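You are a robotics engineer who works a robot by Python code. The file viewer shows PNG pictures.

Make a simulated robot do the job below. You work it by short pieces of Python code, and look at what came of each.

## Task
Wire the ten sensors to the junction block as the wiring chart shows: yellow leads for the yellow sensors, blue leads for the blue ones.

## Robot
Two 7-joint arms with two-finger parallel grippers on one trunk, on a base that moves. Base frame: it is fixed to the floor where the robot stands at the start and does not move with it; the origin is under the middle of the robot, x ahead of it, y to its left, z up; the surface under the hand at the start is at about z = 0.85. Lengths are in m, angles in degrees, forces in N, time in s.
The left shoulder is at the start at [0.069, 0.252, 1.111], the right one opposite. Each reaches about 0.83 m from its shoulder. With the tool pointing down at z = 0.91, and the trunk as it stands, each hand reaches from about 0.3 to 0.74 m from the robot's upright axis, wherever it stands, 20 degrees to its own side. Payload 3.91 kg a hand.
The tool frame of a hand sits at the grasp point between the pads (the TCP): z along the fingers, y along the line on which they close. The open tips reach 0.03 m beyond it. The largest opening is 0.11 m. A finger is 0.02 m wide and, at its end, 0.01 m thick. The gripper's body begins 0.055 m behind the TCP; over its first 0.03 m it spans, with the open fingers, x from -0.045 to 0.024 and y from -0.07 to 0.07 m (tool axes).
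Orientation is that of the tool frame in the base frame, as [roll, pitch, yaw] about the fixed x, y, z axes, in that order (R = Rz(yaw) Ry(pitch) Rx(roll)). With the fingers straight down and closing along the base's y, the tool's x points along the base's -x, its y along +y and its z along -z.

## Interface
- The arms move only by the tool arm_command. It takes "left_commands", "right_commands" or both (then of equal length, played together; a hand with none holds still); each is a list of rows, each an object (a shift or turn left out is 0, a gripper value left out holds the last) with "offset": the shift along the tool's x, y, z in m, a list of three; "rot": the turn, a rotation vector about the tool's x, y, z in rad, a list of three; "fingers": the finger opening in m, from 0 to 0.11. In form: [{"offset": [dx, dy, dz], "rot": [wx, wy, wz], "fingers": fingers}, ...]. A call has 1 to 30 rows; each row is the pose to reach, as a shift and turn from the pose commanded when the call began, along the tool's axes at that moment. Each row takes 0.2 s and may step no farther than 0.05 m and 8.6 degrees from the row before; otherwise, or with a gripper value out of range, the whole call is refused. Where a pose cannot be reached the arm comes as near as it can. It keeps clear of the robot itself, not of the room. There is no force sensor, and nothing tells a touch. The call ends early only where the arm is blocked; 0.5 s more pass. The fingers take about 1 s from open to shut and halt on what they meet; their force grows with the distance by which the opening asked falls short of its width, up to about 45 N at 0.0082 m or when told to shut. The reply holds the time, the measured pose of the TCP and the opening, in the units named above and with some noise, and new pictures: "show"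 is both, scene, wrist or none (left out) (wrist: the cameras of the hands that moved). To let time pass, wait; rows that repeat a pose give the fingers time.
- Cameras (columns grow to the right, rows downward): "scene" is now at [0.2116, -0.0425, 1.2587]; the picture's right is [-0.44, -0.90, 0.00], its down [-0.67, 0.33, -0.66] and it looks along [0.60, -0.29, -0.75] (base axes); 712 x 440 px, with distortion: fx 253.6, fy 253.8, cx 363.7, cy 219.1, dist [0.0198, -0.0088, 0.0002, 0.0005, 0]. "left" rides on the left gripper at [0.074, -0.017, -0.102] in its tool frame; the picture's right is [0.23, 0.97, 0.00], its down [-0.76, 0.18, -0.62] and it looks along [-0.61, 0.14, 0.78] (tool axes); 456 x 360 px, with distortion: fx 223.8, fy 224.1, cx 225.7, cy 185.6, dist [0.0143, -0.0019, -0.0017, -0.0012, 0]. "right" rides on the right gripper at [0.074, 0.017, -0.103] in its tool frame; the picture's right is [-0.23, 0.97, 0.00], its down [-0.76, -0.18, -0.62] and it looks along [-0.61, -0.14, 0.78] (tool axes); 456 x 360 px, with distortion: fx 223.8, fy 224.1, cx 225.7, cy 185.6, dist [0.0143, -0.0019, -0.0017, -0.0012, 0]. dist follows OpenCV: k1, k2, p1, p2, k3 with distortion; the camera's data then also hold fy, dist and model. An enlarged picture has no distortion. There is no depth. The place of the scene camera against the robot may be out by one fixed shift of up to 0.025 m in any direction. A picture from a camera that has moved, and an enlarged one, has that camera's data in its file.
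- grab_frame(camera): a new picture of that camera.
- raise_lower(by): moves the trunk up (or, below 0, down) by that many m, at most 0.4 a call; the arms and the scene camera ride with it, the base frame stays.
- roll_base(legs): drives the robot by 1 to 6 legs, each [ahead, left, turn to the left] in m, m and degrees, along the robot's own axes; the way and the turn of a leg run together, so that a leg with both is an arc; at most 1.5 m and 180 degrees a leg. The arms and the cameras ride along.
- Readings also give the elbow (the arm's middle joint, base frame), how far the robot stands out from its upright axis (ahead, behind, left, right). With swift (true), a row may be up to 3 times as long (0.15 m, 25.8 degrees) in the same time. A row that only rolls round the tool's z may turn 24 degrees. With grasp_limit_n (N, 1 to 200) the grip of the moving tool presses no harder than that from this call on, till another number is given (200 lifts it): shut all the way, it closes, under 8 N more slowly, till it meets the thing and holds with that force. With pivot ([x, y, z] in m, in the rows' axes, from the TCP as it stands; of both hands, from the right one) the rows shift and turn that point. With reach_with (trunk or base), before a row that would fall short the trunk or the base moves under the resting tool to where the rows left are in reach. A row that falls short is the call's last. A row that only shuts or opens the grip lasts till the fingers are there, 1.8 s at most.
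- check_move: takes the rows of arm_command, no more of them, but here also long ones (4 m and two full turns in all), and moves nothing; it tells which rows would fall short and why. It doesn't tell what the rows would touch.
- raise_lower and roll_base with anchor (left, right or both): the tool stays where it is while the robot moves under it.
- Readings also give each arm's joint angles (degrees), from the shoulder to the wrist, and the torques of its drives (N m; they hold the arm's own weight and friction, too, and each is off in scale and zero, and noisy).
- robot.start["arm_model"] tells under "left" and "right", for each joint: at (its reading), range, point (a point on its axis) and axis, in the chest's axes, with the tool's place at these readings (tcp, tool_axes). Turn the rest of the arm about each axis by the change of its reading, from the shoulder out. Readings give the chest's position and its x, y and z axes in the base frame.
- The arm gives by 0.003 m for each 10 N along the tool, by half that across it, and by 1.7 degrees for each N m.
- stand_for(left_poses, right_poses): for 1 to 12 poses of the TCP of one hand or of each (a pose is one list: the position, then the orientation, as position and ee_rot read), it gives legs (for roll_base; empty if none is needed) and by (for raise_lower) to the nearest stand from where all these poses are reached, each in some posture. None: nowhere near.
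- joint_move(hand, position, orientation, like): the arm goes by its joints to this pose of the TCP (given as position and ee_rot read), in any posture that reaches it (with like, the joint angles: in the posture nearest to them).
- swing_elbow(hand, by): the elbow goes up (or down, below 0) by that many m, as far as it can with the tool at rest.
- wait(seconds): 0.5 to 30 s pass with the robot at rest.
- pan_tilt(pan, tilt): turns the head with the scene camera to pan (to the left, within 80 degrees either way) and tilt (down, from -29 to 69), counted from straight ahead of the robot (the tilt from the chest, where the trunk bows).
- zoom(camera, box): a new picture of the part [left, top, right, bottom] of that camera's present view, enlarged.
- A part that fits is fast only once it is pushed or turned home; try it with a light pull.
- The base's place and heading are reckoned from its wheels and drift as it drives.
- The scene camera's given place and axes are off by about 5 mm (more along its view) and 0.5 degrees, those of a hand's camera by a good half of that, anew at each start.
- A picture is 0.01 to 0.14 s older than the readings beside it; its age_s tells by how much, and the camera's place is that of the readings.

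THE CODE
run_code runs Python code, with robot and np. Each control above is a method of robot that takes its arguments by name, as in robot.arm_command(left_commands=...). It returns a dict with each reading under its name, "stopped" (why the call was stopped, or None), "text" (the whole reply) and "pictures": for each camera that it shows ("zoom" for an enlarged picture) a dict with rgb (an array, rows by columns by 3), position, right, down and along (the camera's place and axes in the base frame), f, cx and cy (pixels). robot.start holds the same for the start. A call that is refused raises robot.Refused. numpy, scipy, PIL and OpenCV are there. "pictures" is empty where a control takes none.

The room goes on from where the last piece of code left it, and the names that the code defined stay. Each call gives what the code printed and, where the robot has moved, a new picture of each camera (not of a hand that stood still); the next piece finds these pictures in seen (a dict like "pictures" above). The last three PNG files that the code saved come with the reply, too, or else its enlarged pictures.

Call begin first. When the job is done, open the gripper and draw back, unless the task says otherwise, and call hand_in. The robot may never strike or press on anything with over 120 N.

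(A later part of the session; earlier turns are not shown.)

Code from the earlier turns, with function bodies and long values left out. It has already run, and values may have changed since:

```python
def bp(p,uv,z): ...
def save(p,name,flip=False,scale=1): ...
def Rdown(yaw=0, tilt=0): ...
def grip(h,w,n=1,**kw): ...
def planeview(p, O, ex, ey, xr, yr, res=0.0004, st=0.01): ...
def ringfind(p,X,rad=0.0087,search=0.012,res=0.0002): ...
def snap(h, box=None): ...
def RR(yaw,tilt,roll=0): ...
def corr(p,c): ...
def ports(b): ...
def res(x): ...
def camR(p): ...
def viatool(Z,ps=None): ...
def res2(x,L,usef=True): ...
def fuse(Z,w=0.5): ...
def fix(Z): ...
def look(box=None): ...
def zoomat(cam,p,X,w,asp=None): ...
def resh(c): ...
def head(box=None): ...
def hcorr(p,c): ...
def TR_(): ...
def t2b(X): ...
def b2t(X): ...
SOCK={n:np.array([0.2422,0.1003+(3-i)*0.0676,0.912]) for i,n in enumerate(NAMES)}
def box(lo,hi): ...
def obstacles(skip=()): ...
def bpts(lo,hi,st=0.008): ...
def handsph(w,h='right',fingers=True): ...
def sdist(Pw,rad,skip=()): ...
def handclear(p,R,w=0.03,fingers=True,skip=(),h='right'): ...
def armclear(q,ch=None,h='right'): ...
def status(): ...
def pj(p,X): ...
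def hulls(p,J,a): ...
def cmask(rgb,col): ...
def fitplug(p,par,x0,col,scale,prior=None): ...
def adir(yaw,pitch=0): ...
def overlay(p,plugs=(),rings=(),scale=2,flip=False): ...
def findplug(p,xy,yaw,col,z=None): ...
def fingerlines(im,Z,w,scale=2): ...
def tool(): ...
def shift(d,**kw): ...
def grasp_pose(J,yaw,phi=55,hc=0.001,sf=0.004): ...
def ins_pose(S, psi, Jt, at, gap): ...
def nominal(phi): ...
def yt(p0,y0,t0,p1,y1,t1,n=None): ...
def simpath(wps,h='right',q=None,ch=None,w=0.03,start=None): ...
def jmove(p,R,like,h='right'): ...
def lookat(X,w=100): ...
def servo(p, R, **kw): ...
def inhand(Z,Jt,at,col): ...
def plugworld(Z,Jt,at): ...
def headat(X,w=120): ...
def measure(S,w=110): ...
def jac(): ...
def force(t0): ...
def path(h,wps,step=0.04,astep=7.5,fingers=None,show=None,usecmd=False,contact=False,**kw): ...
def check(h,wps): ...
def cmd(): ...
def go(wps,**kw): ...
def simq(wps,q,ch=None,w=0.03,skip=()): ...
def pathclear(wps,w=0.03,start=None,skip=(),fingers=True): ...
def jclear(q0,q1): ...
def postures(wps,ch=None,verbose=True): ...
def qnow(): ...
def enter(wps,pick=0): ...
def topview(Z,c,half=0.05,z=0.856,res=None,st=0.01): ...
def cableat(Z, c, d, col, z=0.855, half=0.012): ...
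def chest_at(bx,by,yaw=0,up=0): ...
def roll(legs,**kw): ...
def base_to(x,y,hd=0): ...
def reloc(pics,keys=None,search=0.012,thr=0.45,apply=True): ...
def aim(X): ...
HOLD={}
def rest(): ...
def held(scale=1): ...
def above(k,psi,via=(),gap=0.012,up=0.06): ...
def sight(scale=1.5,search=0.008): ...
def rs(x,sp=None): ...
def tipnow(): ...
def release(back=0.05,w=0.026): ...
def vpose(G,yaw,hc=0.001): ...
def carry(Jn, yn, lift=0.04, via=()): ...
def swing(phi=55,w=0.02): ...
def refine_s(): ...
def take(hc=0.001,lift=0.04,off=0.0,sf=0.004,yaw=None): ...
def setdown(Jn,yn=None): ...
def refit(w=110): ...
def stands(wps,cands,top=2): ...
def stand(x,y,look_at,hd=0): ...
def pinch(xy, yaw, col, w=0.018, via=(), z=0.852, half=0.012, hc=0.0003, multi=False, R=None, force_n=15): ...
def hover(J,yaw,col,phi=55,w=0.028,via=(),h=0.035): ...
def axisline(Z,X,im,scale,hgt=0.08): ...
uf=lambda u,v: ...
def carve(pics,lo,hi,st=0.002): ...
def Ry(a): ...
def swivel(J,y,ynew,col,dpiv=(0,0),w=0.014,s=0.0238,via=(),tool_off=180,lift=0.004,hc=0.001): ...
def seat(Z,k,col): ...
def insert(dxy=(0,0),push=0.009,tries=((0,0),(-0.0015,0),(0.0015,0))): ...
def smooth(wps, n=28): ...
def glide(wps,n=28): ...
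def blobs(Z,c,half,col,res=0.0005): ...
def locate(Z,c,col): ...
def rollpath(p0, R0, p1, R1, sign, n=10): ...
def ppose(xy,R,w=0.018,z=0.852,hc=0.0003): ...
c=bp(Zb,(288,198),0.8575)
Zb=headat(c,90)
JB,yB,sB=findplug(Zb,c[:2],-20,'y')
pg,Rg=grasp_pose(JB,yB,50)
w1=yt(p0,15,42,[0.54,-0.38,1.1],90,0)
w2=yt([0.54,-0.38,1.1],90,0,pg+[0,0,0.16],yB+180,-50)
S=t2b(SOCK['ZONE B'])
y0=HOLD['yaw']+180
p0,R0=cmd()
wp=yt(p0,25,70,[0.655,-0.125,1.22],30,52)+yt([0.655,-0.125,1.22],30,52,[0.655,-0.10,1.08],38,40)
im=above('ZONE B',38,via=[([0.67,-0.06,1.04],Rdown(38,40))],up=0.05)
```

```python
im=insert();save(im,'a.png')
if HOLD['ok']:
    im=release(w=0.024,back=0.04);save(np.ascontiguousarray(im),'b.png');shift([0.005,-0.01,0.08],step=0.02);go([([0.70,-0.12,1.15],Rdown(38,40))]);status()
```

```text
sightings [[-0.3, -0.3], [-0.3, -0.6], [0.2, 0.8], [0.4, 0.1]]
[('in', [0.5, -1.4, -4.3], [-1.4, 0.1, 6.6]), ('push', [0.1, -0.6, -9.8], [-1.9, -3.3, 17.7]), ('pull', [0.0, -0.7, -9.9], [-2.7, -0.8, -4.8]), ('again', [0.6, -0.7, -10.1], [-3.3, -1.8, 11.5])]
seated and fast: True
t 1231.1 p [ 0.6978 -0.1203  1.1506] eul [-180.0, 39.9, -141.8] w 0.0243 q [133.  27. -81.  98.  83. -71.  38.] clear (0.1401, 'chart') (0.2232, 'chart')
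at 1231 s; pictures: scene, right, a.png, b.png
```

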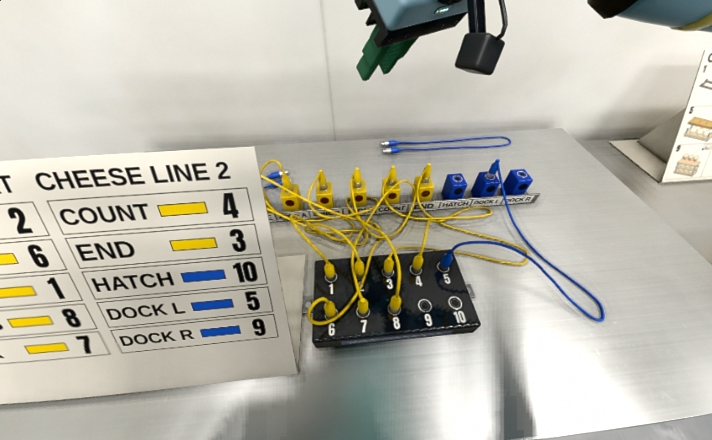

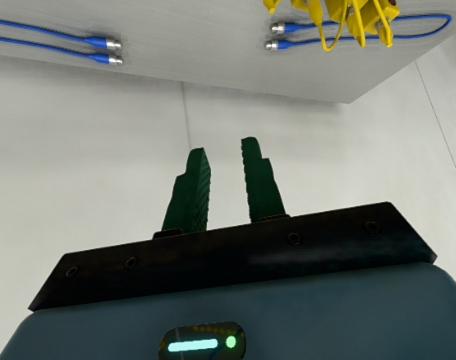

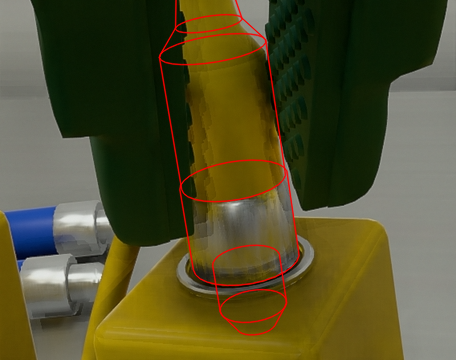

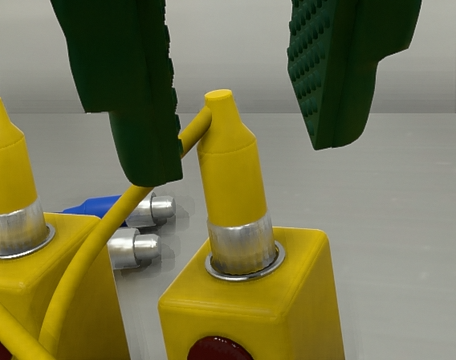

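```python
p0,R0=cmd();go(yt(p0,38,40,[0.68,-0.3,1.15],0,40))
stand(0.215,-0.22,[0.85,-0.35,0.87]);status()
Z=headat([0.95,-0.42,0.855],200);save(Z,'a.png');save(topview(Z,(0.95,-0.44),0.1,z=0.853,st=0.02),'b.png')
for t in (15,25,35):
    R=Rdown(0,t);P=ppose((0.968,-0.503),R)
    print('apex',t,P,handclear(P,R,0.018,skip=('table',)))
    stands([(P+[0,0,0.1],R),(P,R)],[(0.215,-0.22)],top=1)
```

```text
base [0.2148, -0.2163, 0.8] [0.575, 0.295, 0.545, 0.539]
reloc: too few ['HATCH']
t 1236.5 p [ 0.7652 -0.4145  1.1523] eul [179.9, 40.1, -180.0] w 0.0243 q [140.  47. -86. 114.  75. -87.  68.] clear (0.1707, 'plugDOCK L') (0.215, 'table')
apex 15 [ 0.9602 -0.503   0.8819] (0.0572, 'wall')
(0.215, -0.22) [([122, 19, -84, 34, 82, -82, 15], [113, 19, -84, 34, 80, -73, 15], 0.0, [51, 42, 63, 32, 83, 36, 156], 0.0853, 40)]
apex 25 [ 0.9553 -0.503   0.8817] (0.0583, 'DOCK R')
(0.215, -0.22) [([119, 30, -82, 56, 74, -75, 27], [110, 29, -83, 55, 71, -65, 28], 0.0, [54, 52, 64, 53, 91, 43, 144], 0.1149, 40)]
apex 35 [ 0.9508 -0.503   0.8806] (0.0401, 'DOCK R')
(0.215, -0.22) [([115, 36, -80, 70, 65, -68, 36], [107, 35, -82, 68, 59, -58, 39], 0.0, [58, 58, 65, 66, 101, 50, 133], 0.1001, 40)]
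at 1236 s; pictures: scene, right, left, a.png, b.png
```

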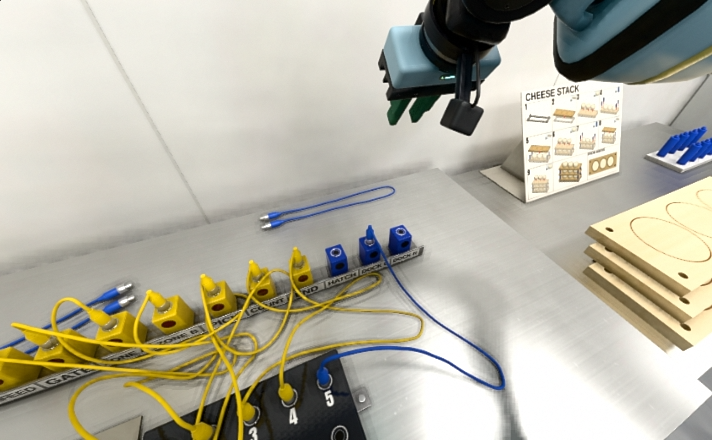

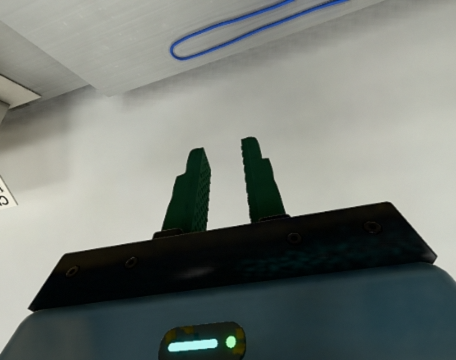

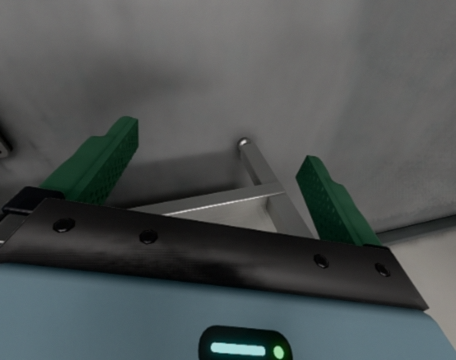

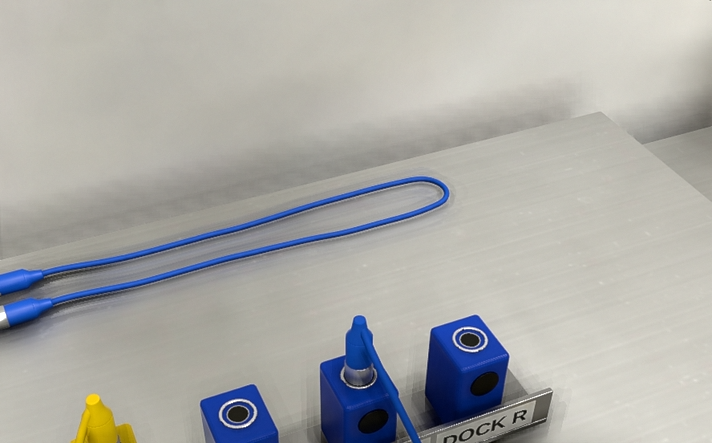

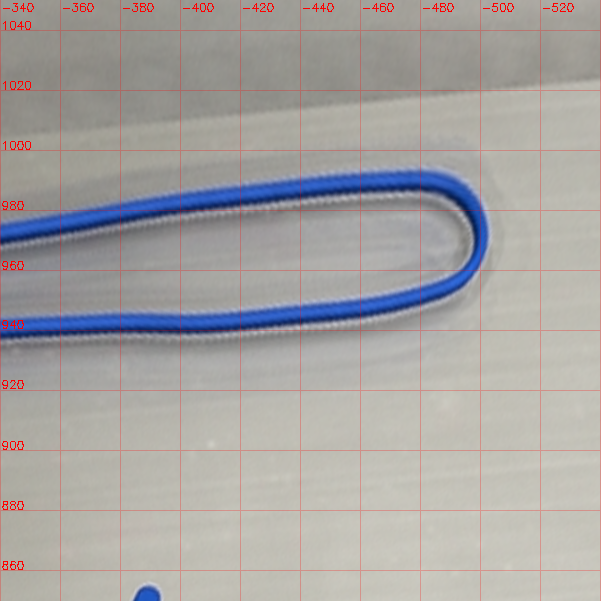

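```python
p0,R0=cmd()
via=yt(p0,0,40,[0.92,-0.49,1.04],0,25)
Z=pinch((0.969,-0.501),0,'b',via=via,R=Rdown(0,16),force_n=20);save(Z,'a.png');status()
```

```text
{'q': array([111.,  20., -88.,  35.,  82., -70.,  16.]), 'err': 0.0, 'M': array([ 33.,  43.,  59.,  33.,  79.,  30., 109.]), 'arm': (0.0878, 'wall')} (0.0403, 'table') (0.0577, 'wall')
[(array([ 0.969, -0.502,  0.852]), np.float64(4.2))]
width 0.0032
t 1242.8 p [ 0.9603 -0.5001  0.8813] eul [179.7, 15.9, 180.0] w 0.0032 q [113.  21. -91.  36.  85. -69.  16.] clear (-0.0003, 'table') (0.089, 'wall')
at 1243 s; pictures: scene, right, a.png
```

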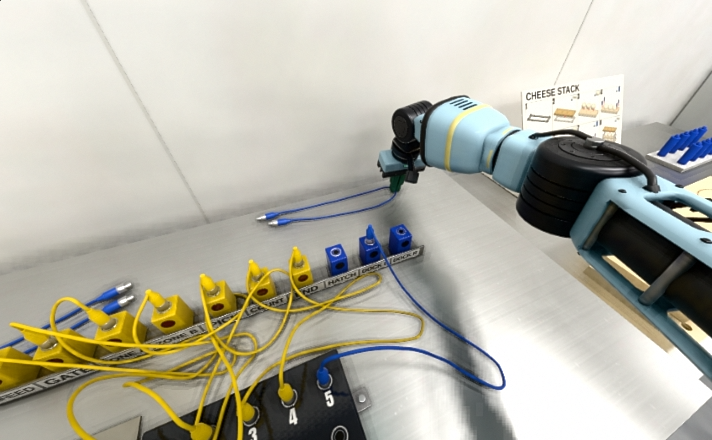

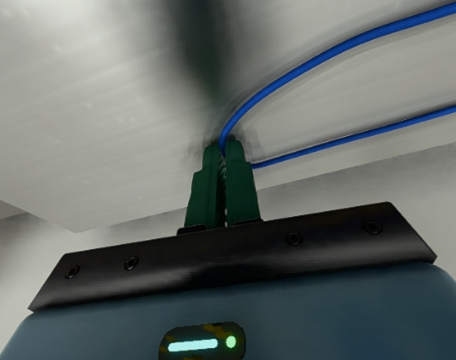

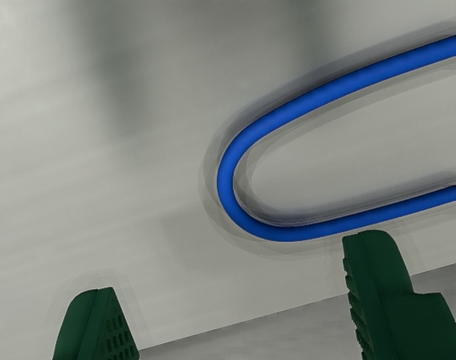

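```python
wp=[([0.945,-0.51,0.96],Rdown(0,24)),([0.92,-0.56,1.1],Rdown(0,36)),([0.90,-0.61,1.2],Ry(-45)@Rdown(-10,0)),([0.86,-0.62,1.23],Ry(-45)@Rdown(-40,0))]
glide(wp);rest();status();aim([0.8,-0.5,0.9]);save(head(),'a.png')
```

```text
{'q': array([136.,  55., -74.,  81.,  76., -82.,  65.]), 'err': 0.0, 'M': array([ 34.,  51.,  56.,  48.,  82.,  33., 107.]), 'arm': (0.1092, 'wall')} (0.0158, 'table')
t 1249.4 p [ 0.8591 -0.6197  1.2308] eul [146.8, 32.9, 129.8] w 0.0031 q [141.  56. -81.  82.  79. -78.  66.] clear (0.1663, 'wall') (0.2126, 'cheese')
at 1251 s; pictures: scene, right, a.png
```

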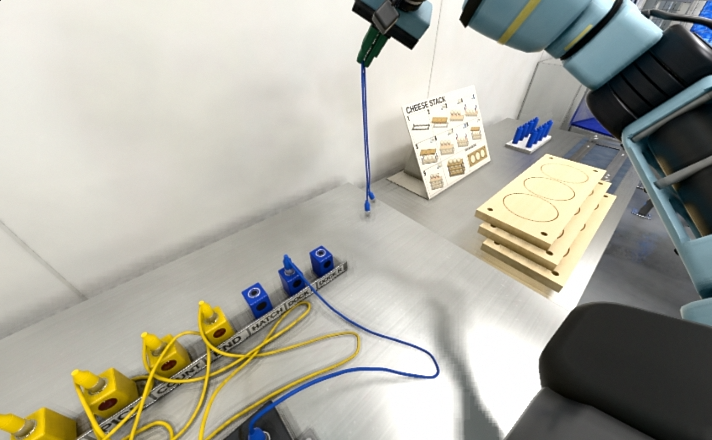

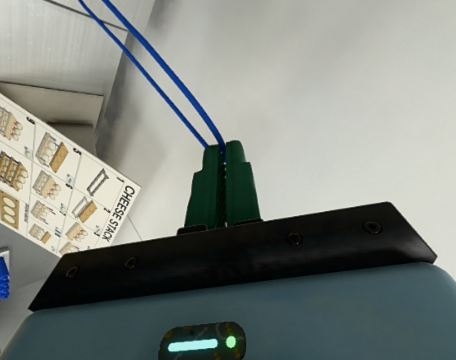

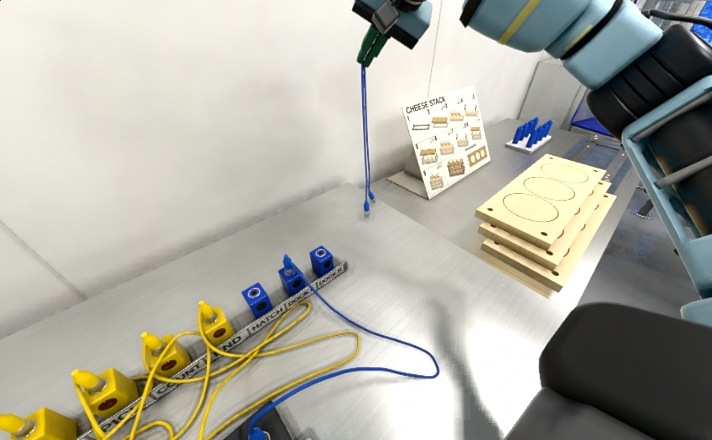

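```python
wp=[([0.76,-0.595,1.2],Ry(-35)@Rdown(-65,0)),([0.68,-0.58,1.14],Ry(-27)@Rdown(-78,0)),([0.63,-0.57,1.08],Ry(-22)@Rdown(-80,0))]
glide(wp);rest();status()
base_to(0.11,-0.19,0);status();p0,R0=cmd()
glide([(p0+[-0.005,0,-0.09],Ry(-12)@Rdown(-85,0)),(np.r_[p0[:2]+[-0.01,0],0.915],Ry(-6)@Rdown(-88,0))]);rest();status()
aim([0.7,-0.52,0.86]);save(head(),'a.png')
```

```text
{'q': array([132.,  80., -78., 131.,  92., -94., 131.]), 'err': 0.0, 'M': array([30., 67., 67., 13., 72., 19., 41.]), 'arm': (0.1725, 'cheese')} (0.1817, 'wall')
t 1261.3 p [ 0.63   -0.5702  1.0792] eul [158.2, 3.9, 99.3] w 0.0031 q [133.  80. -80. 131.  92. -94. 132.] clear (0.1965, 'table') (0.1732, 'cheese')
base [0.1112, -0.1885, 0.5] [0.445, 0.294, 0.545, 0.644]
t 1263.1 p [ 0.5263 -0.5423  1.0787] eul [158.2, 3.8, 99.2] w 0.0031 q [133.  80. -80. 131.  92. -94. 132.] clear (0.196, 'table') (0.2279, 'cheese')
{'q': array([115.,  79., -91., 128.,  82., -83., 139.]), 'err': 0.0, 'M': array([40., 66., 56., 12., 74., 23., 33.]), 'arm': (0.1609, 'cheese')} (0.0339, 'table')
t 1270.5 p [ 0.5173 -0.5422  0.9144] eul [173.6, 0.1, 92.1] w 0.0031 q [113.  79. -89. 128.  82. -83. 139.] clear (0.0333, 'table') (0.1604, 'cheese')
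at 1272 s; pictures: scene, right, left, a.png
```

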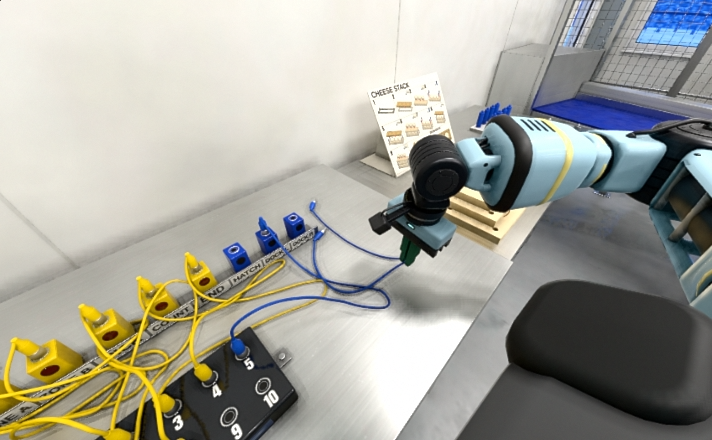

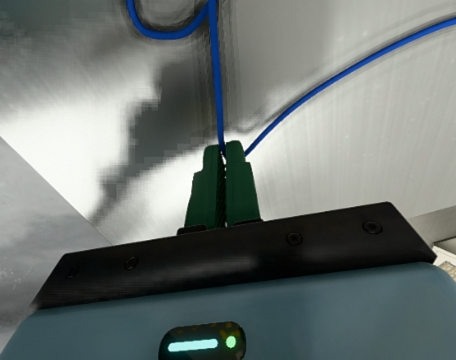

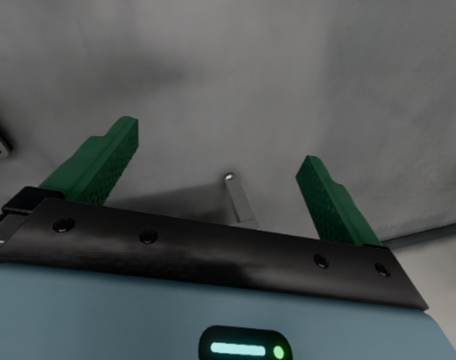

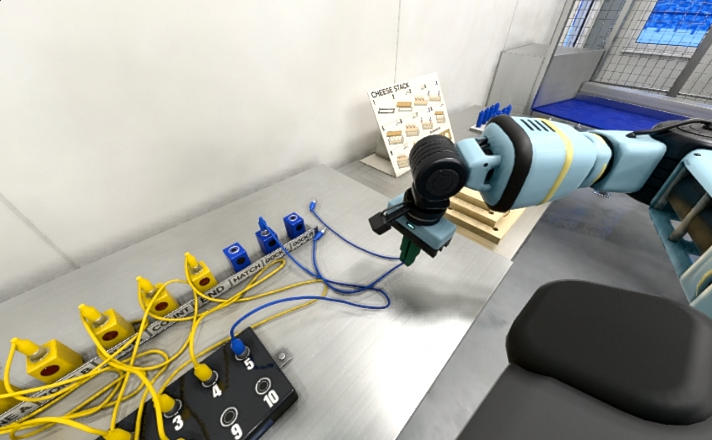

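```python
base_to(0.0,-0.24,0);status();p0,R0=cmd()
go([(np.r_[p0[:2],0.89],Ry(-3)@Rdown(-90,0))]);rest()
grip('right',0.012,grasp_limit_n=200);p0,R0=cmd()
go([(p0+[0,0,0.03],Ry(-6)@Rdown(-88,0)),(p0+[0.015,0,0.09],Ry(-15)@Rdown(-85,0)),([0.46,-0.5,1.1],Ry(-25)@Rdown(-80,0))]);rest()
aim([0.55,-0.5,0.86]);reloc([headat(t2b([0.14,-0.16,0.9]),300)])
F=head();save(F,'a.png');save(topview(F,(0.57,-0.52),0.22,z=0.856,st=0.02),'b.png')
```

```text
base [0.0007, -0.2384, 0.6] [0.453, 0.294, 0.545, 0.64]
t 1273.8 p [ 0.4095 -0.5948  0.9152] eul [173.9, 0.3, 92.1] w 0.0031 q [113.  79. -89. 128.  82. -84. 139.] clear (0.0341, 'table') (0.19, 'cheese')
reloc ['HATCH', 'DOCK R', 10] shift [-0.2 -1. ] turn 0.1 rms 0.12
at 1280 s; pictures: scene, right, left, a.png, b.png
```

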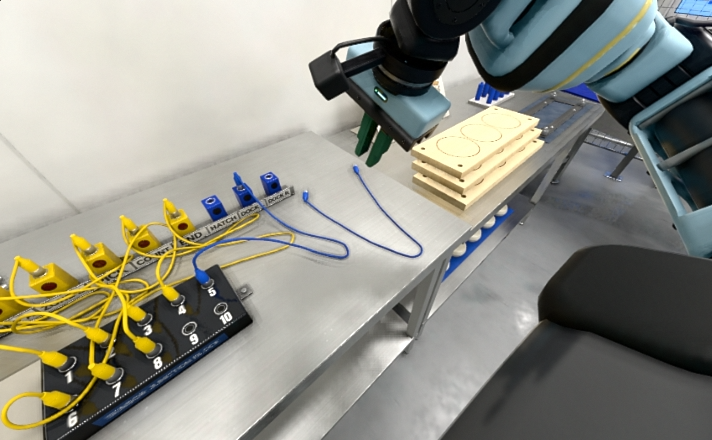

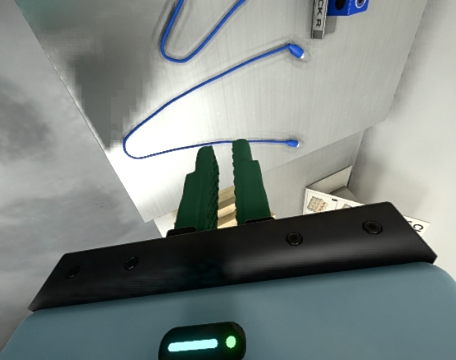

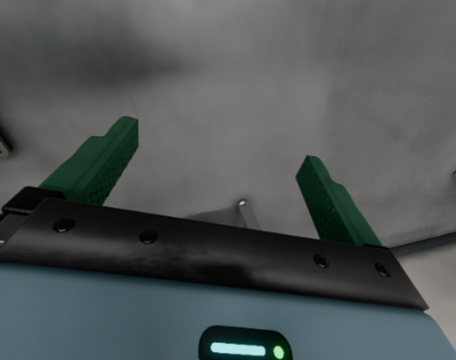

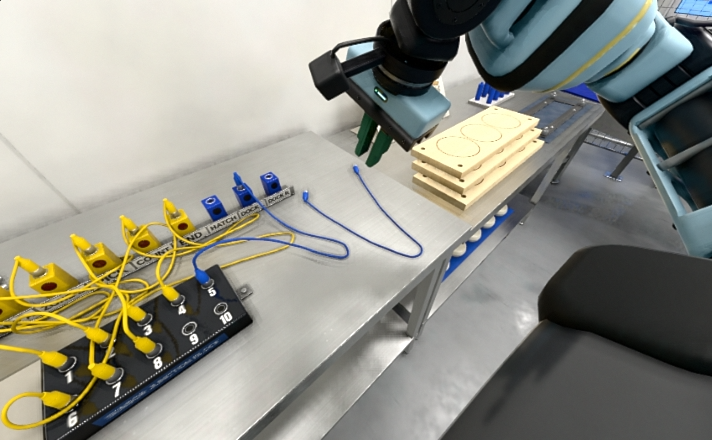

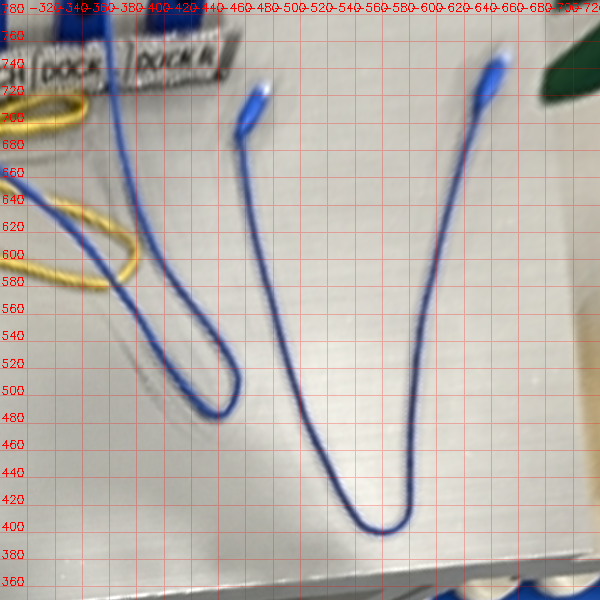

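```python
Z=lookat([0.713,-0.487,0.857],110);JA,yA,sA=findplug(Z,[0.715,-0.488],-25,'b');print(JA,yA,sA)
save(overlay(Z,[(JA,adir(yA))],scale=1),'c.png');assert sA>0.4
pg,Rg=grasp_pose(JA,yA,50);p0,R0=cmd();print(handclear(pg,Rg,0.026,skip=('table',)))
via=rollpath(p0,R0,pg+[-0.03,0.0,0.18],Rg,-1)
print(simq(via,qnow()),pathclear(via,0.02))
go(via[:5]);status()
im=hover(JA,yA,'b',phi=50,w=0.026,via=via[5:]);save(im,'a.png');status()
```

```text
[ 0.7121 -0.4877  0.8575] -27.593239673898477 0.93
(0.0071, 'label')
{'q': array([ 135.,   35., -105.,   97.,   53.,  -84.,  -87.]), 'err': 0.0, 'M': array([34., 58., 42., 18., 78., 18., 34.]), 'arm': (0.2457, 'cheese')} (0.1328, 'DOCK R')
t 1284.2 p [ 0.557  -0.4889  1.0797] eul [-148.9, 20.6, -138.0] w 0.0121 q [133.  49. -90. 115.  68. -92.  28.] clear (0.1944, 'table') (0.2371, 'cheese')
{'q': array([ 114.,   30., -106.,   85.,   35.,  -74.,  -80.]), 'err': 0.0, 'M': array([34., 53., 41., 30., 97., 24., 85.]), 'arm': (0.1001, 'table')} (0.0199, 'label') (0.0071, 'label')
plug [ 0.7135 -0.4885  0.8575] -27.8 0.53 w 0.0262
t 1290.6 p [ 0.6878 -0.4768  0.9147] eul [-179.9, -50.1, -27.7] w 0.0262 q [ 126.   29. -118.   88.   45.  -70.  -75.] clear (0.0224, 'label') (0.1367, 'table')
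at 1291 s; pictures: scene, right, c.png, a.png
```

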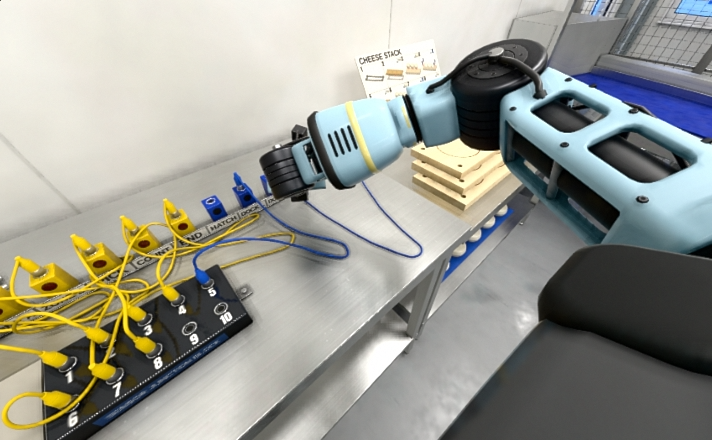

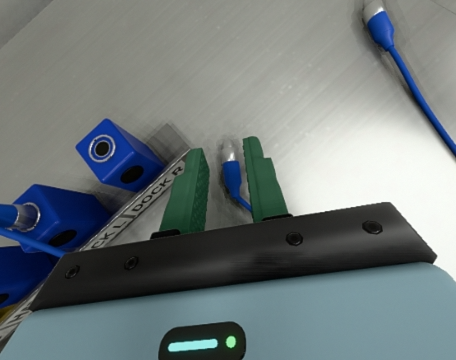

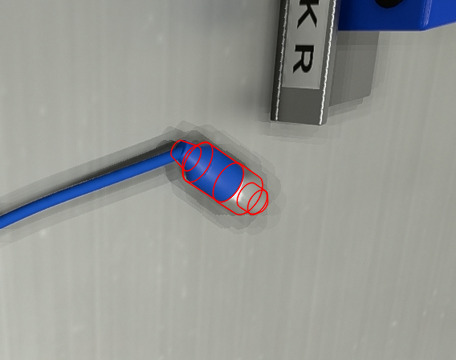

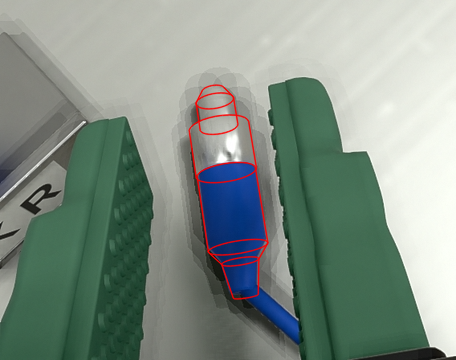

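```python
im=take();save(im,'b.png');status()
p0,R0=cmd();y0=HOLD['yaw']+180
go([([0.65,-0.49,1.02],R0)])
wp=yt([0.65,-0.49,1.02],y0,-50,[0.57,-0.47,1.08],85,5)
print(simq(wp,qnow()),pathclear(wp,0.014));go(wp)
wp=yt([0.57,-0.47,1.08],85,5,[0.5,-0.4,1.08],15,40)
print(simq(wp,qnow()),pathclear(wp,0.014));go(wp);status()
stand(-0.035,-0.19,[0.5,-0.25,0.88]);status()
im=above(9,15,via=[([0.455,-0.25,1.05],Rdown(15,40))]);save(im,'a.png')
```

```text
pre-grip [ 0.7  0.1 31.3] [0.642 0.024 0.766] 0.46 dz -0.9
width 0.0136
ds -0.7 finger corner at s 5.6
t 1293.8 p [ 0.6905 -0.4765  0.9172] eul [-179.9, -50.1, -27.7] w 0.0136 q [ 126.   29. -118.   87.   45.  -70.  -76.] clear (0.0247, 'label') (0.14, 'table')
{'q': array([137.,  40., -95.,  83., 107., -95., -40.]), 'err': 0.0, 'M': array([33., 54., 36., 46., 57., 15., 92.]), 'arm': (0.2429, 'plug5')} (0.1174, 'DOCK R')
{'q': array([136.,  50., -91., 129.,  71., -76.,  68.]), 'err': 0.0, 'M': array([ 33.,  66.,  53.,  15.,  56.,  24., 104.]), 'arm': (0.246, 'cheese')} (0.194, 'plug5')
t 1300.7 p [ 0.4986 -0.4011  1.0811] eul [180.0, 39.9, -164.9] w 0.0136 q [142.  50. -98. 129.  72. -72.  69.] clear (0.196, 'plug5') (0.2704, 'cheese')
base [-0.0351, -0.1906, 0.9] [0.524, 0.295, 0.545, 0.556]
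reloc ['HATCH', 'DOCK R', 9, 10] shift [-0.1  0.1] turn 0.01 rms 0.26
t 1304.0 p [ 0.4626 -0.3525  1.081 ] eul [180.0, 39.9, -164.8] w 0.0135 q [142.  50. -98. 129.  72. -72.  69.] clear (0.1764, 'plug5') (0.299, 'cheese')
{'q': array([ 119.,   20., -103.,  115.,   44.,  -75.,   91.]), 'err': 0.0, 'M': array([30., 43., 44., 16., 94., 37., 81.]), 'arm': (0.1448, 'plug8')} (0.021, 'plug8') (0.0161, 'plug8')
t 1307.5 p [ 0.4751 -0.1937  0.9453] eul [180.0, 39.9, -164.8] w 0.0135 q [ 127.   19. -106.  116.   51.  -72.   93.] clear (0.0222, 'plug8') (0.1675, 'plug8')
ring [ 2.3 -0.7  0. ] 0.65 tip-ring mm [-1.1  0.5 13.1] tilt [-0. -0.]
at 1308 s; pictures: scene, right, left, b.png, a.png
```

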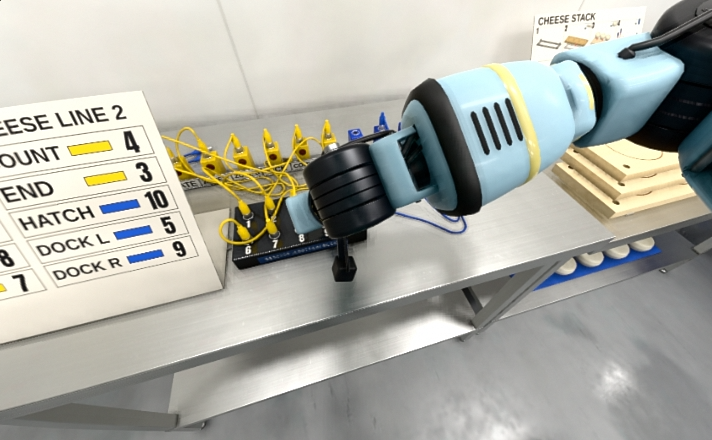

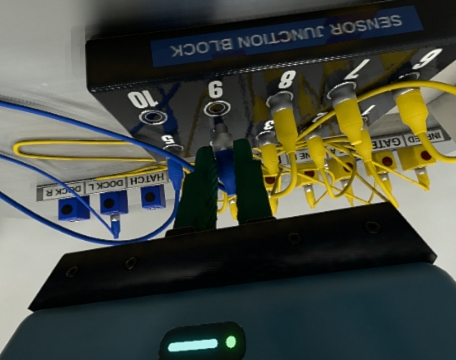

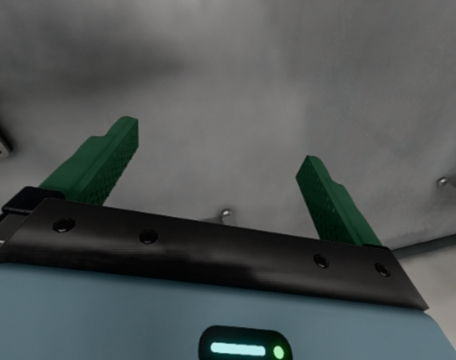

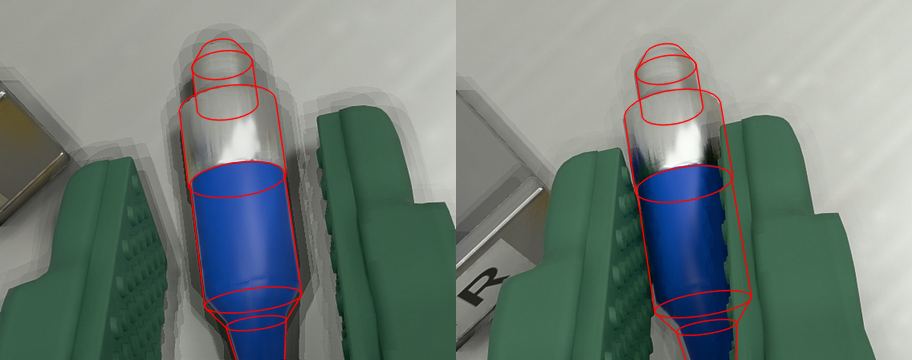

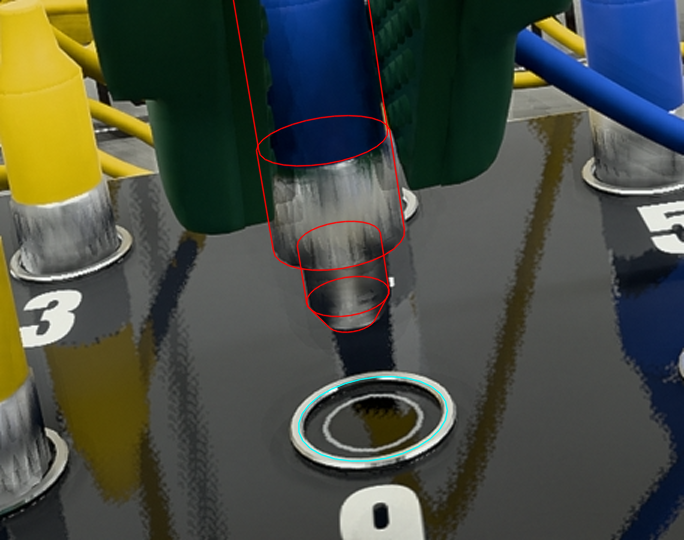

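```python
im=insert();save(im,'a.png')
if HOLD['ok']:
    im=release(w=0.024);save(np.ascontiguousarray(im),'b.png');shift([0,0,0.08],step=0.02)
    go([([0.45,-0.18,1.13],Rdown(15,42))]);status();aim([0.55,-0.45,0.87]);Zb=headat([0.6,-0.55,0.857],250);save(Zb,'c.png')
```

```text
sightings [[-1.0, -0.2], [0.7, 0.4], [1.0, -0.4], [-0.7, 0.2]]
[('in', [-1.4, 0.9, -4.7], [-2.2, -1.0, 7.7]), ('push', [-0.9, 0.6, -10.0], [-2.5, -2.2, 18.5]), ('pull', [-0.9, 0.8, -9.7], [-2.8, 0.8, -5.1]), ('again', [-0.6, 1.5, -9.6], [-3.5, -1.3, 11.5])]
seated and fast: True
t 1324.2 p [ 0.4494 -0.18    1.1304] eul [179.9, 42.2, -164.8] w 0.0244 q [144.  19. -90. 114.  74. -81.  84.] clear (0.1699, 'chart') (0.3044, 'chart')
at 1326 s; pictures: scene, right, a.png, b.png, c.png
```

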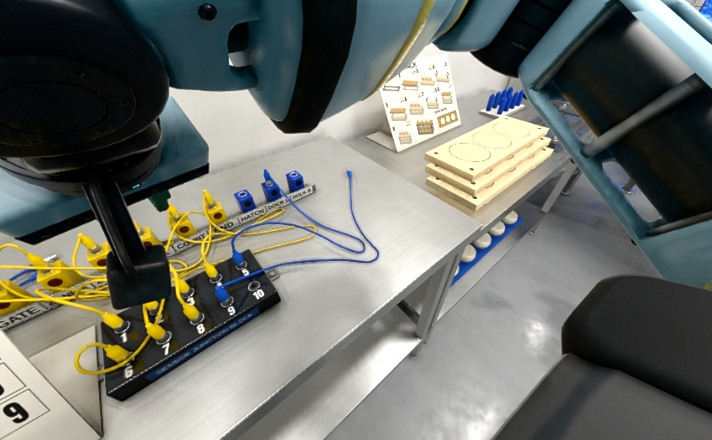

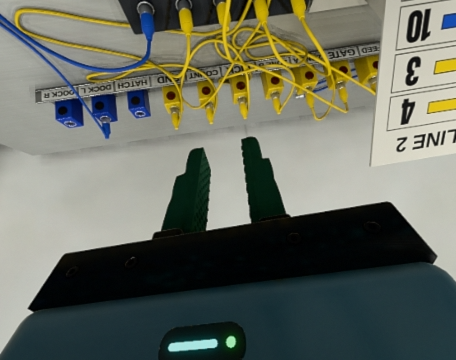

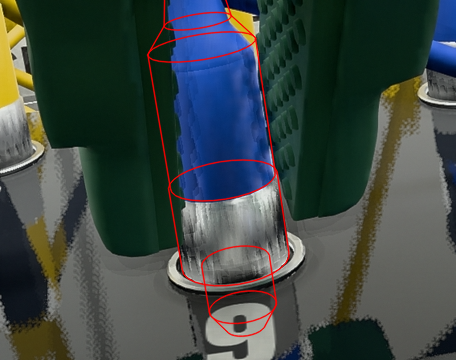

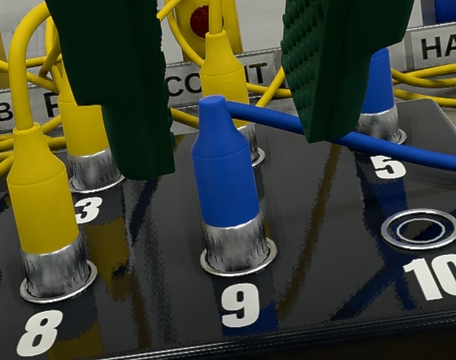

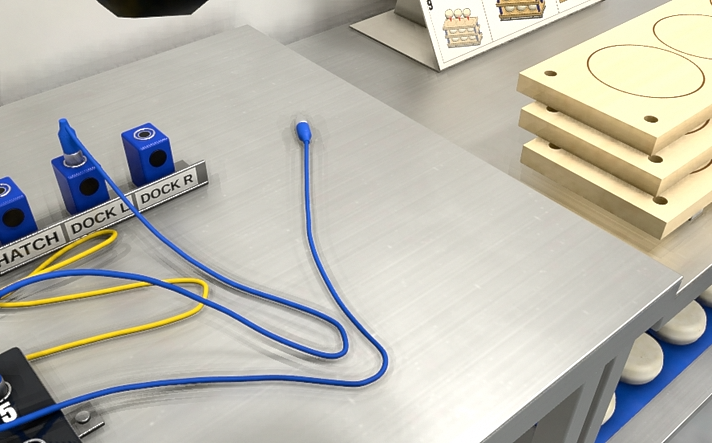

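```python
c=bp(Zb,(303,127),0.8575);print(c)
p0,R0=cmd();go(yt(p0,15,42,[0.5,-0.33,1.12],60,20))
stand(0.06,-0.22,[0.6,-0.45,0.87]);status()
Zb=headat(c,90);JB,yB,sB=findplug(Zb,c[:2],-25,'b');print(JB,yB,sB)
save(overlay(Zb,[(JB,adir(yB))],scale=1),'b.png')
assert sB>0.5
pg,Rg=grasp_pose(JB,yB,50);p0,R0=cmd()
w1=yt(p0,60,20,[0.63,-0.5,1.1],100,-10);w2=yt([0.63,-0.5,1.1],100,-10,pg+[0,0,0.16],yB+180,-50)
print(simq(w1+w2,qnow()),pathclear(w1+w2,0.026))
go(w1)
im=hover(JB,yB,'b',phi=50,w=0.026,via=w2);save(im,'a.png');status()
```

```text
[ 0.7626 -0.5955  0.8575]
base [0.0629, -0.2231, 0.6] [0.582, 0.294, 0.545, 0.512]
reloc ['HATCH', 10] shift [-0.1  0.2] turn 0.05 rms 0.01
t 1331.2 p [ 0.5934 -0.3585  1.1203] eul [180.0, 20.1, -119.9] w 0.0244 q [135.  40. -84.  98. 106. -85.   1.] clear (0.1856, 'plugDOCK L') (0.2393, 'cheese')
[ 0.7622 -0.594   0.8575] -23.7900778895919 0.85
{'q': array([ 132.,   51., -105.,   94.,   50.,  -69., -102.]), 'err': 0.0, 'M': array([29., 61., 41., 50., 57., 11., 70.]), 'arm': (0.2009, 'cheese')} (0.1555, 'DOCK R')
{'q': array([ 112.,   49., -103.,   90.,   32.,  -61.,  -91.]), 'err': 0.0, 'M': array([30., 62., 41., 50., 71., 11., 69.]), 'arm': (0.1001, 'table')} (0.036, 'table') (0.0498, 'label')
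plug [ 0.7628 -0.596   0.8575] -23.0 0.52 w 0.0264
t 1338.1 p [ 0.7395 -0.5835  0.9136] eul [179.9, -49.7, -23.7] w 0.0264 q [ 123.   48. -114.   92.   39.  -60.  -89.] clear (0.0365, 'table') (0.1353, 'table')
at 1338 s; pictures: scene, right, left, b.png, a.png
```

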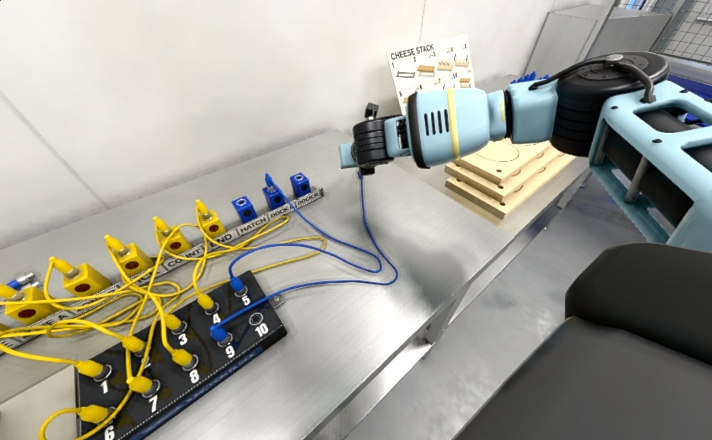

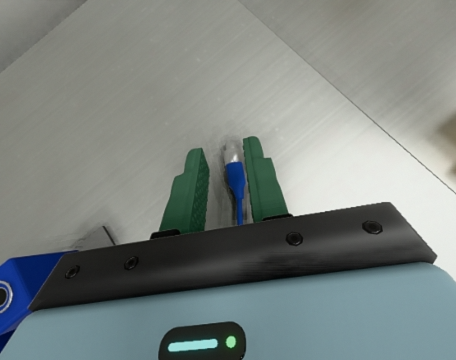

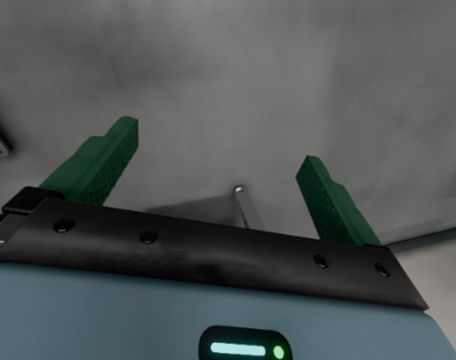

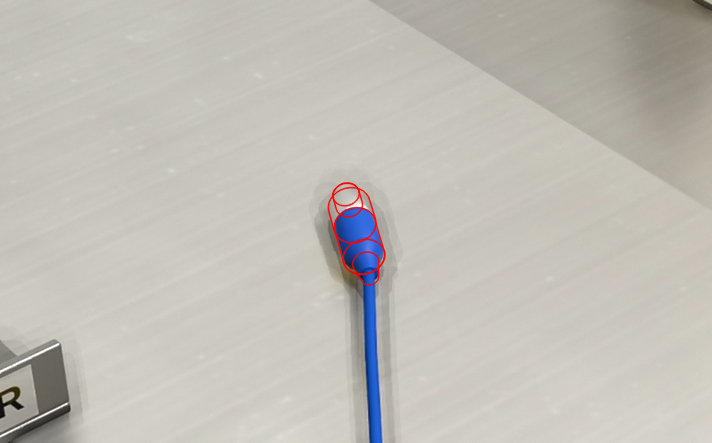

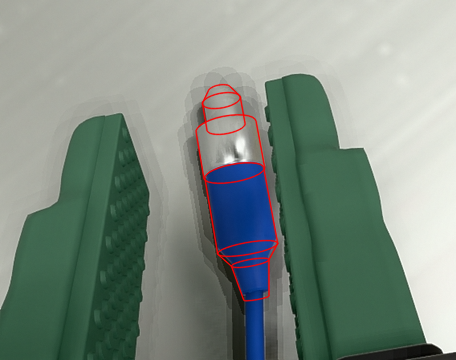

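```python
im=take();save(im,'a.png');status()
S=t2b(SOCK['DOCK R']);print(S)
for psi in (-15,0,15,30,60,90):
    pi,Ri=ins_pose(S,psi,HOLD['Jt'],HOLD['at'],-0.0106)
    print(psi,pi,handclear(pi,Ri,0.024,skip=('DOCK R',)))
    stands([(pi+[0,0,0.09],Ri),(pi,Ri)],[(0.063,-0.223),(0.12,-0.223)],top=1)
p0,R0=cmd();y0=HOLD['yaw']+180
go([([0.70,-0.55,1.03],R0)])
wp=yt([0.70,-0.55,1.03],y0,-50,[0.64,-0.48,1.1],80,5)
print(simq(wp,qnow()),pathclear(wp,0.014));go(wp)
wp=yt([0.64,-0.48,1.1],80,5,[0.62,-0.36,1.24],30,55)+yt([0.62,-0.36,1.24],30,55,[0.62,-0.2,1.4],25,78)
print(simq(wp,qnow()),pathclear(wp,0.014));go(wp);rest();status()
aim([0.6,-0.25,0.95]);save(head(),'b.png')
```

```text
pre-grip [ 0.4  0.1 32.6] [0.645 0.004 0.764] 0.45 dz 0.3
width 0.0133
ds 0.1 finger corner at s 4.1
t 1341.5 p [ 0.7381 -0.5852  0.917 ] eul [180.0, -49.8, -23.3] w 0.0133 q [ 123.   49. -112.   92.   39.  -60.  -90.] clear (0.04, 'table') (0.1393, 'table')
[ 0.7592 -0.4227  0.913 ]
-15 [ 0.7391 -0.4173  0.9496] (0.0272, 'DOCK L')
(0.063, -0.223) [([122, 31, -82, 88, 55, -86, 70], [115, 32, -87, 89, 48, -79, 76], 0.0, [50, 55, 60, 54, 112, 31, 96], 0.1384, 40)]
(0.12, -0.223) [([125, 37, -85, 103, 57, -90, 79], [117, 38, -91, 104, 48, -83, 84], 0.0, [48, 61, 56, 40, 110, 28, 88], 0.1369, 38)]
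0 [ 0.7384 -0.4227  0.9496] (0.0282, 'DOCK L')
(0.063, -0.223) [([120, 37, -79, 91, 59, -77, 55], [112, 38, -83, 92, 51, -70, 59], 0.0, [53, 60, 64, 52, 108, 40, 113], 0.1258, 40)]
(0.12, -0.223) [([121, 43, -80, 105, 59, -82, 63], [112, 44, -85, 107, 49, -75, 67], 0.0, [52, 66, 62, 37, 108, 36, 105], 0.1082, 40)]
15 [ 0.7391 -0.428   0.9496] (0.0306, 'DOCK L')
(0.063, -0.223) [([119, 41, -78, 90, 67, -69, 37], [110, 42, -81, 92, 59, -61, 40], 0.0, [54, 64, 66, 52, 100, 49, 132], 0.1163, 40)]
(0.12, -0.223) [([119, 47, -77, 105, 66, -73, 45], [110, 48, -81, 106, 56, -65, 48], 0.0, [54, 71, 66, 38, 102, 45, 124], 0.0949, 40)]
30 [ 0.7412 -0.433   0.9496] (0.0334, 'DOCK L')
(0.063, -0.223) [([118, 43, -77, 86, 79, -64, 15], [110, 44, -79, 88, 73, -55, 16], 0.0, [55, 66, 68, 56, 87, 54, 156], 0.1133, 40)]
(0.12, -0.223) [([118, 50, -76, 101, 77, -65, 23], [109, 51, -80, 103, 68, -57, 25], 0.0, [55, 73, 67, 41, 90, 52, 147], 0.0919, 40)]
60 [ 0.7488 -0.4406  0.9496] (0.0379, 'DOCK L')
(0.063, -0.223) [([116, 38, -71, 68, 103, -71, -33], [107, 39, -72, 69, 100, -63, -36], 0.0, [57, 62, 75, 67, 62, 47, 136], 0.11, 37)]
(0.12, -0.223) [([115, 48, -72, 86, 102, -68, -24], [106, 49, -74, 88, 98, -59, -27], 0.0, [58, 72, 73, 56, 63, 50, 145], 0.084, 38)]
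90 [ 0.7592 -0.4434  0.9496] (0.0454, 'label')
(0.063, -0.223) [([124, 20, -83, 25, -56, 93, 99], [116, 22, -84, 30, -56, 85, 95], 0.0, [49, 45, 63, 26, 108, 25, 74], 0.1704, 35)]
(0.12, -0.223) [([123, 38, -83, 61, -55, 83, 114], [114, 39, -85, 63, -57, 76, 109], 0.0, [50, 62, 62, 60, 107, 35, 60], 0.1249, 36)]
{'q': array([138.,  41., -95.,  79., 107., -98., -40.]), 'err': 0.0, 'M': array([32., 59., 41., 42., 57., 13., 80.]), 'arm': (0.2174, 'cheese')} (0.1351, 'DOCK R')
{'q': array([146.,  18., -69.,  91.,  56., -71.,  57.]), 'err': 0.0, 'M': array([ 24.,  41.,  59.,  35.,  55.,  18., 115.]), 'arm': (0.2359, 'cheese')} (0.1829, 'plugDOCK L')
t 1351.1 p [ 0.6194 -0.2004  1.3998] eul [-179.5, 77.8, -154.5] w 0.0133 q [153.  20. -78.  92.  60. -65.  61.] clear (0.3203, 'chart') (0.2877, 'table')
at 1353 s; pictures: scene, right, a.png, b.png
```

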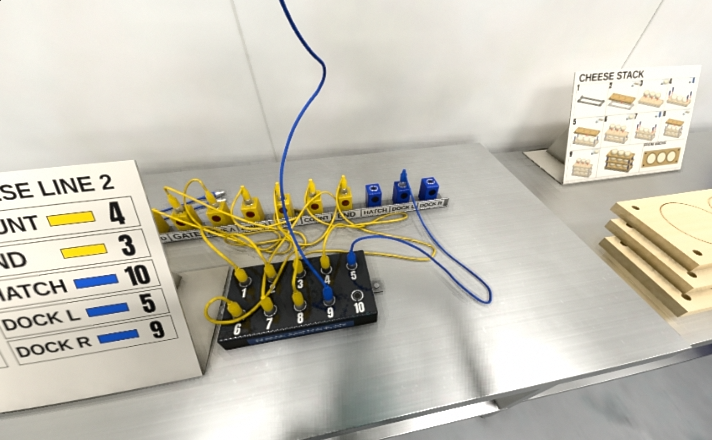

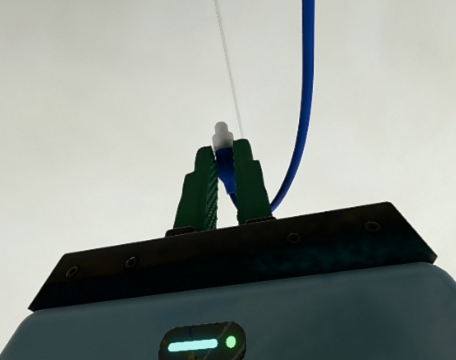

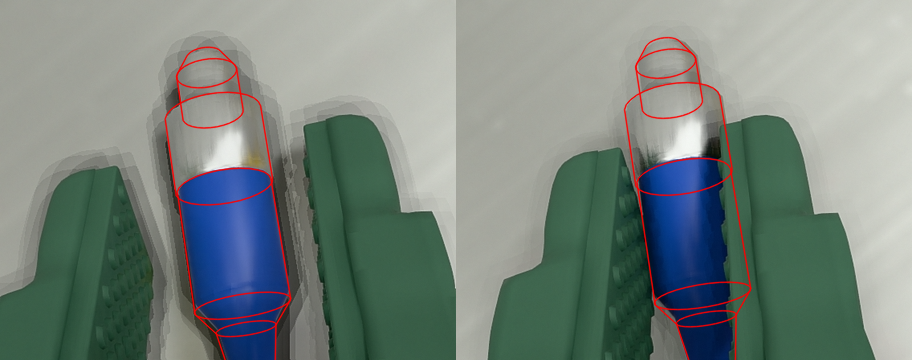

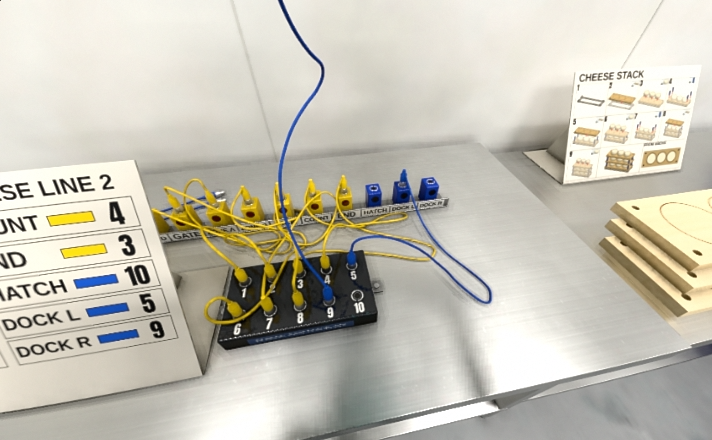

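```python
p0,R0=cmd()
wp=yt(p0,25,78,[0.645,-0.22,1.25],20,55)+yt([0.645,-0.22,1.25],20,55,[0.65,-0.3,1.12],15,42)+[([0.66,-0.43,1.05],Rdown(15,40))]
glide(wp);rest();status();save(head(),'b.png')
im=above('DOCK R',15,up=0.05);save(im,'a.png')
```

```text
{'q': array([122.,  51., -83., 110.,  67., -70.,  48.]), 'err': 0.0, 'M': array([ 21.,  43.,  64.,  34.,  96.,  36., 112.]), 'arm': (0.1754, 'cheese')} (0.1112, 'plugDOCK L')
t 1360.5 p [ 0.661 -0.431  1.05 ] eul [179.9, 40.2, -165.0] w 0.0133 q [129.  51. -93. 110.  69. -66.  50.] clear (0.1099, 'plugDOCK L') (0.1984, 'cheese')
{'q': array([115.,  42., -93.,  90.,  61., -53.,  44.]), 'err': 0.0, 'M': array([ 43.,  65.,  54.,  40.,  95.,  51., 125.]), 'arm': (0.145, 'cheese')} (0.0299, 'DOCK R') (0.0306, 'DOCK L')
t 1363.2 p [ 0.738  -0.4277  0.9731] eul [179.8, 40.2, -165.1] w 0.0133 q [120.  42. -96.  91.  65. -54.  44.] clear (0.0307, 'DOCK R') (0.1664, 'cheese')
ring [0.8 0.1 0. ] 0.73 tip-ring mm [-1.4  0.9 12.6] tilt [-0.1  0.2]
at 1363 s; pictures: scene, right, b.png, a.png
```

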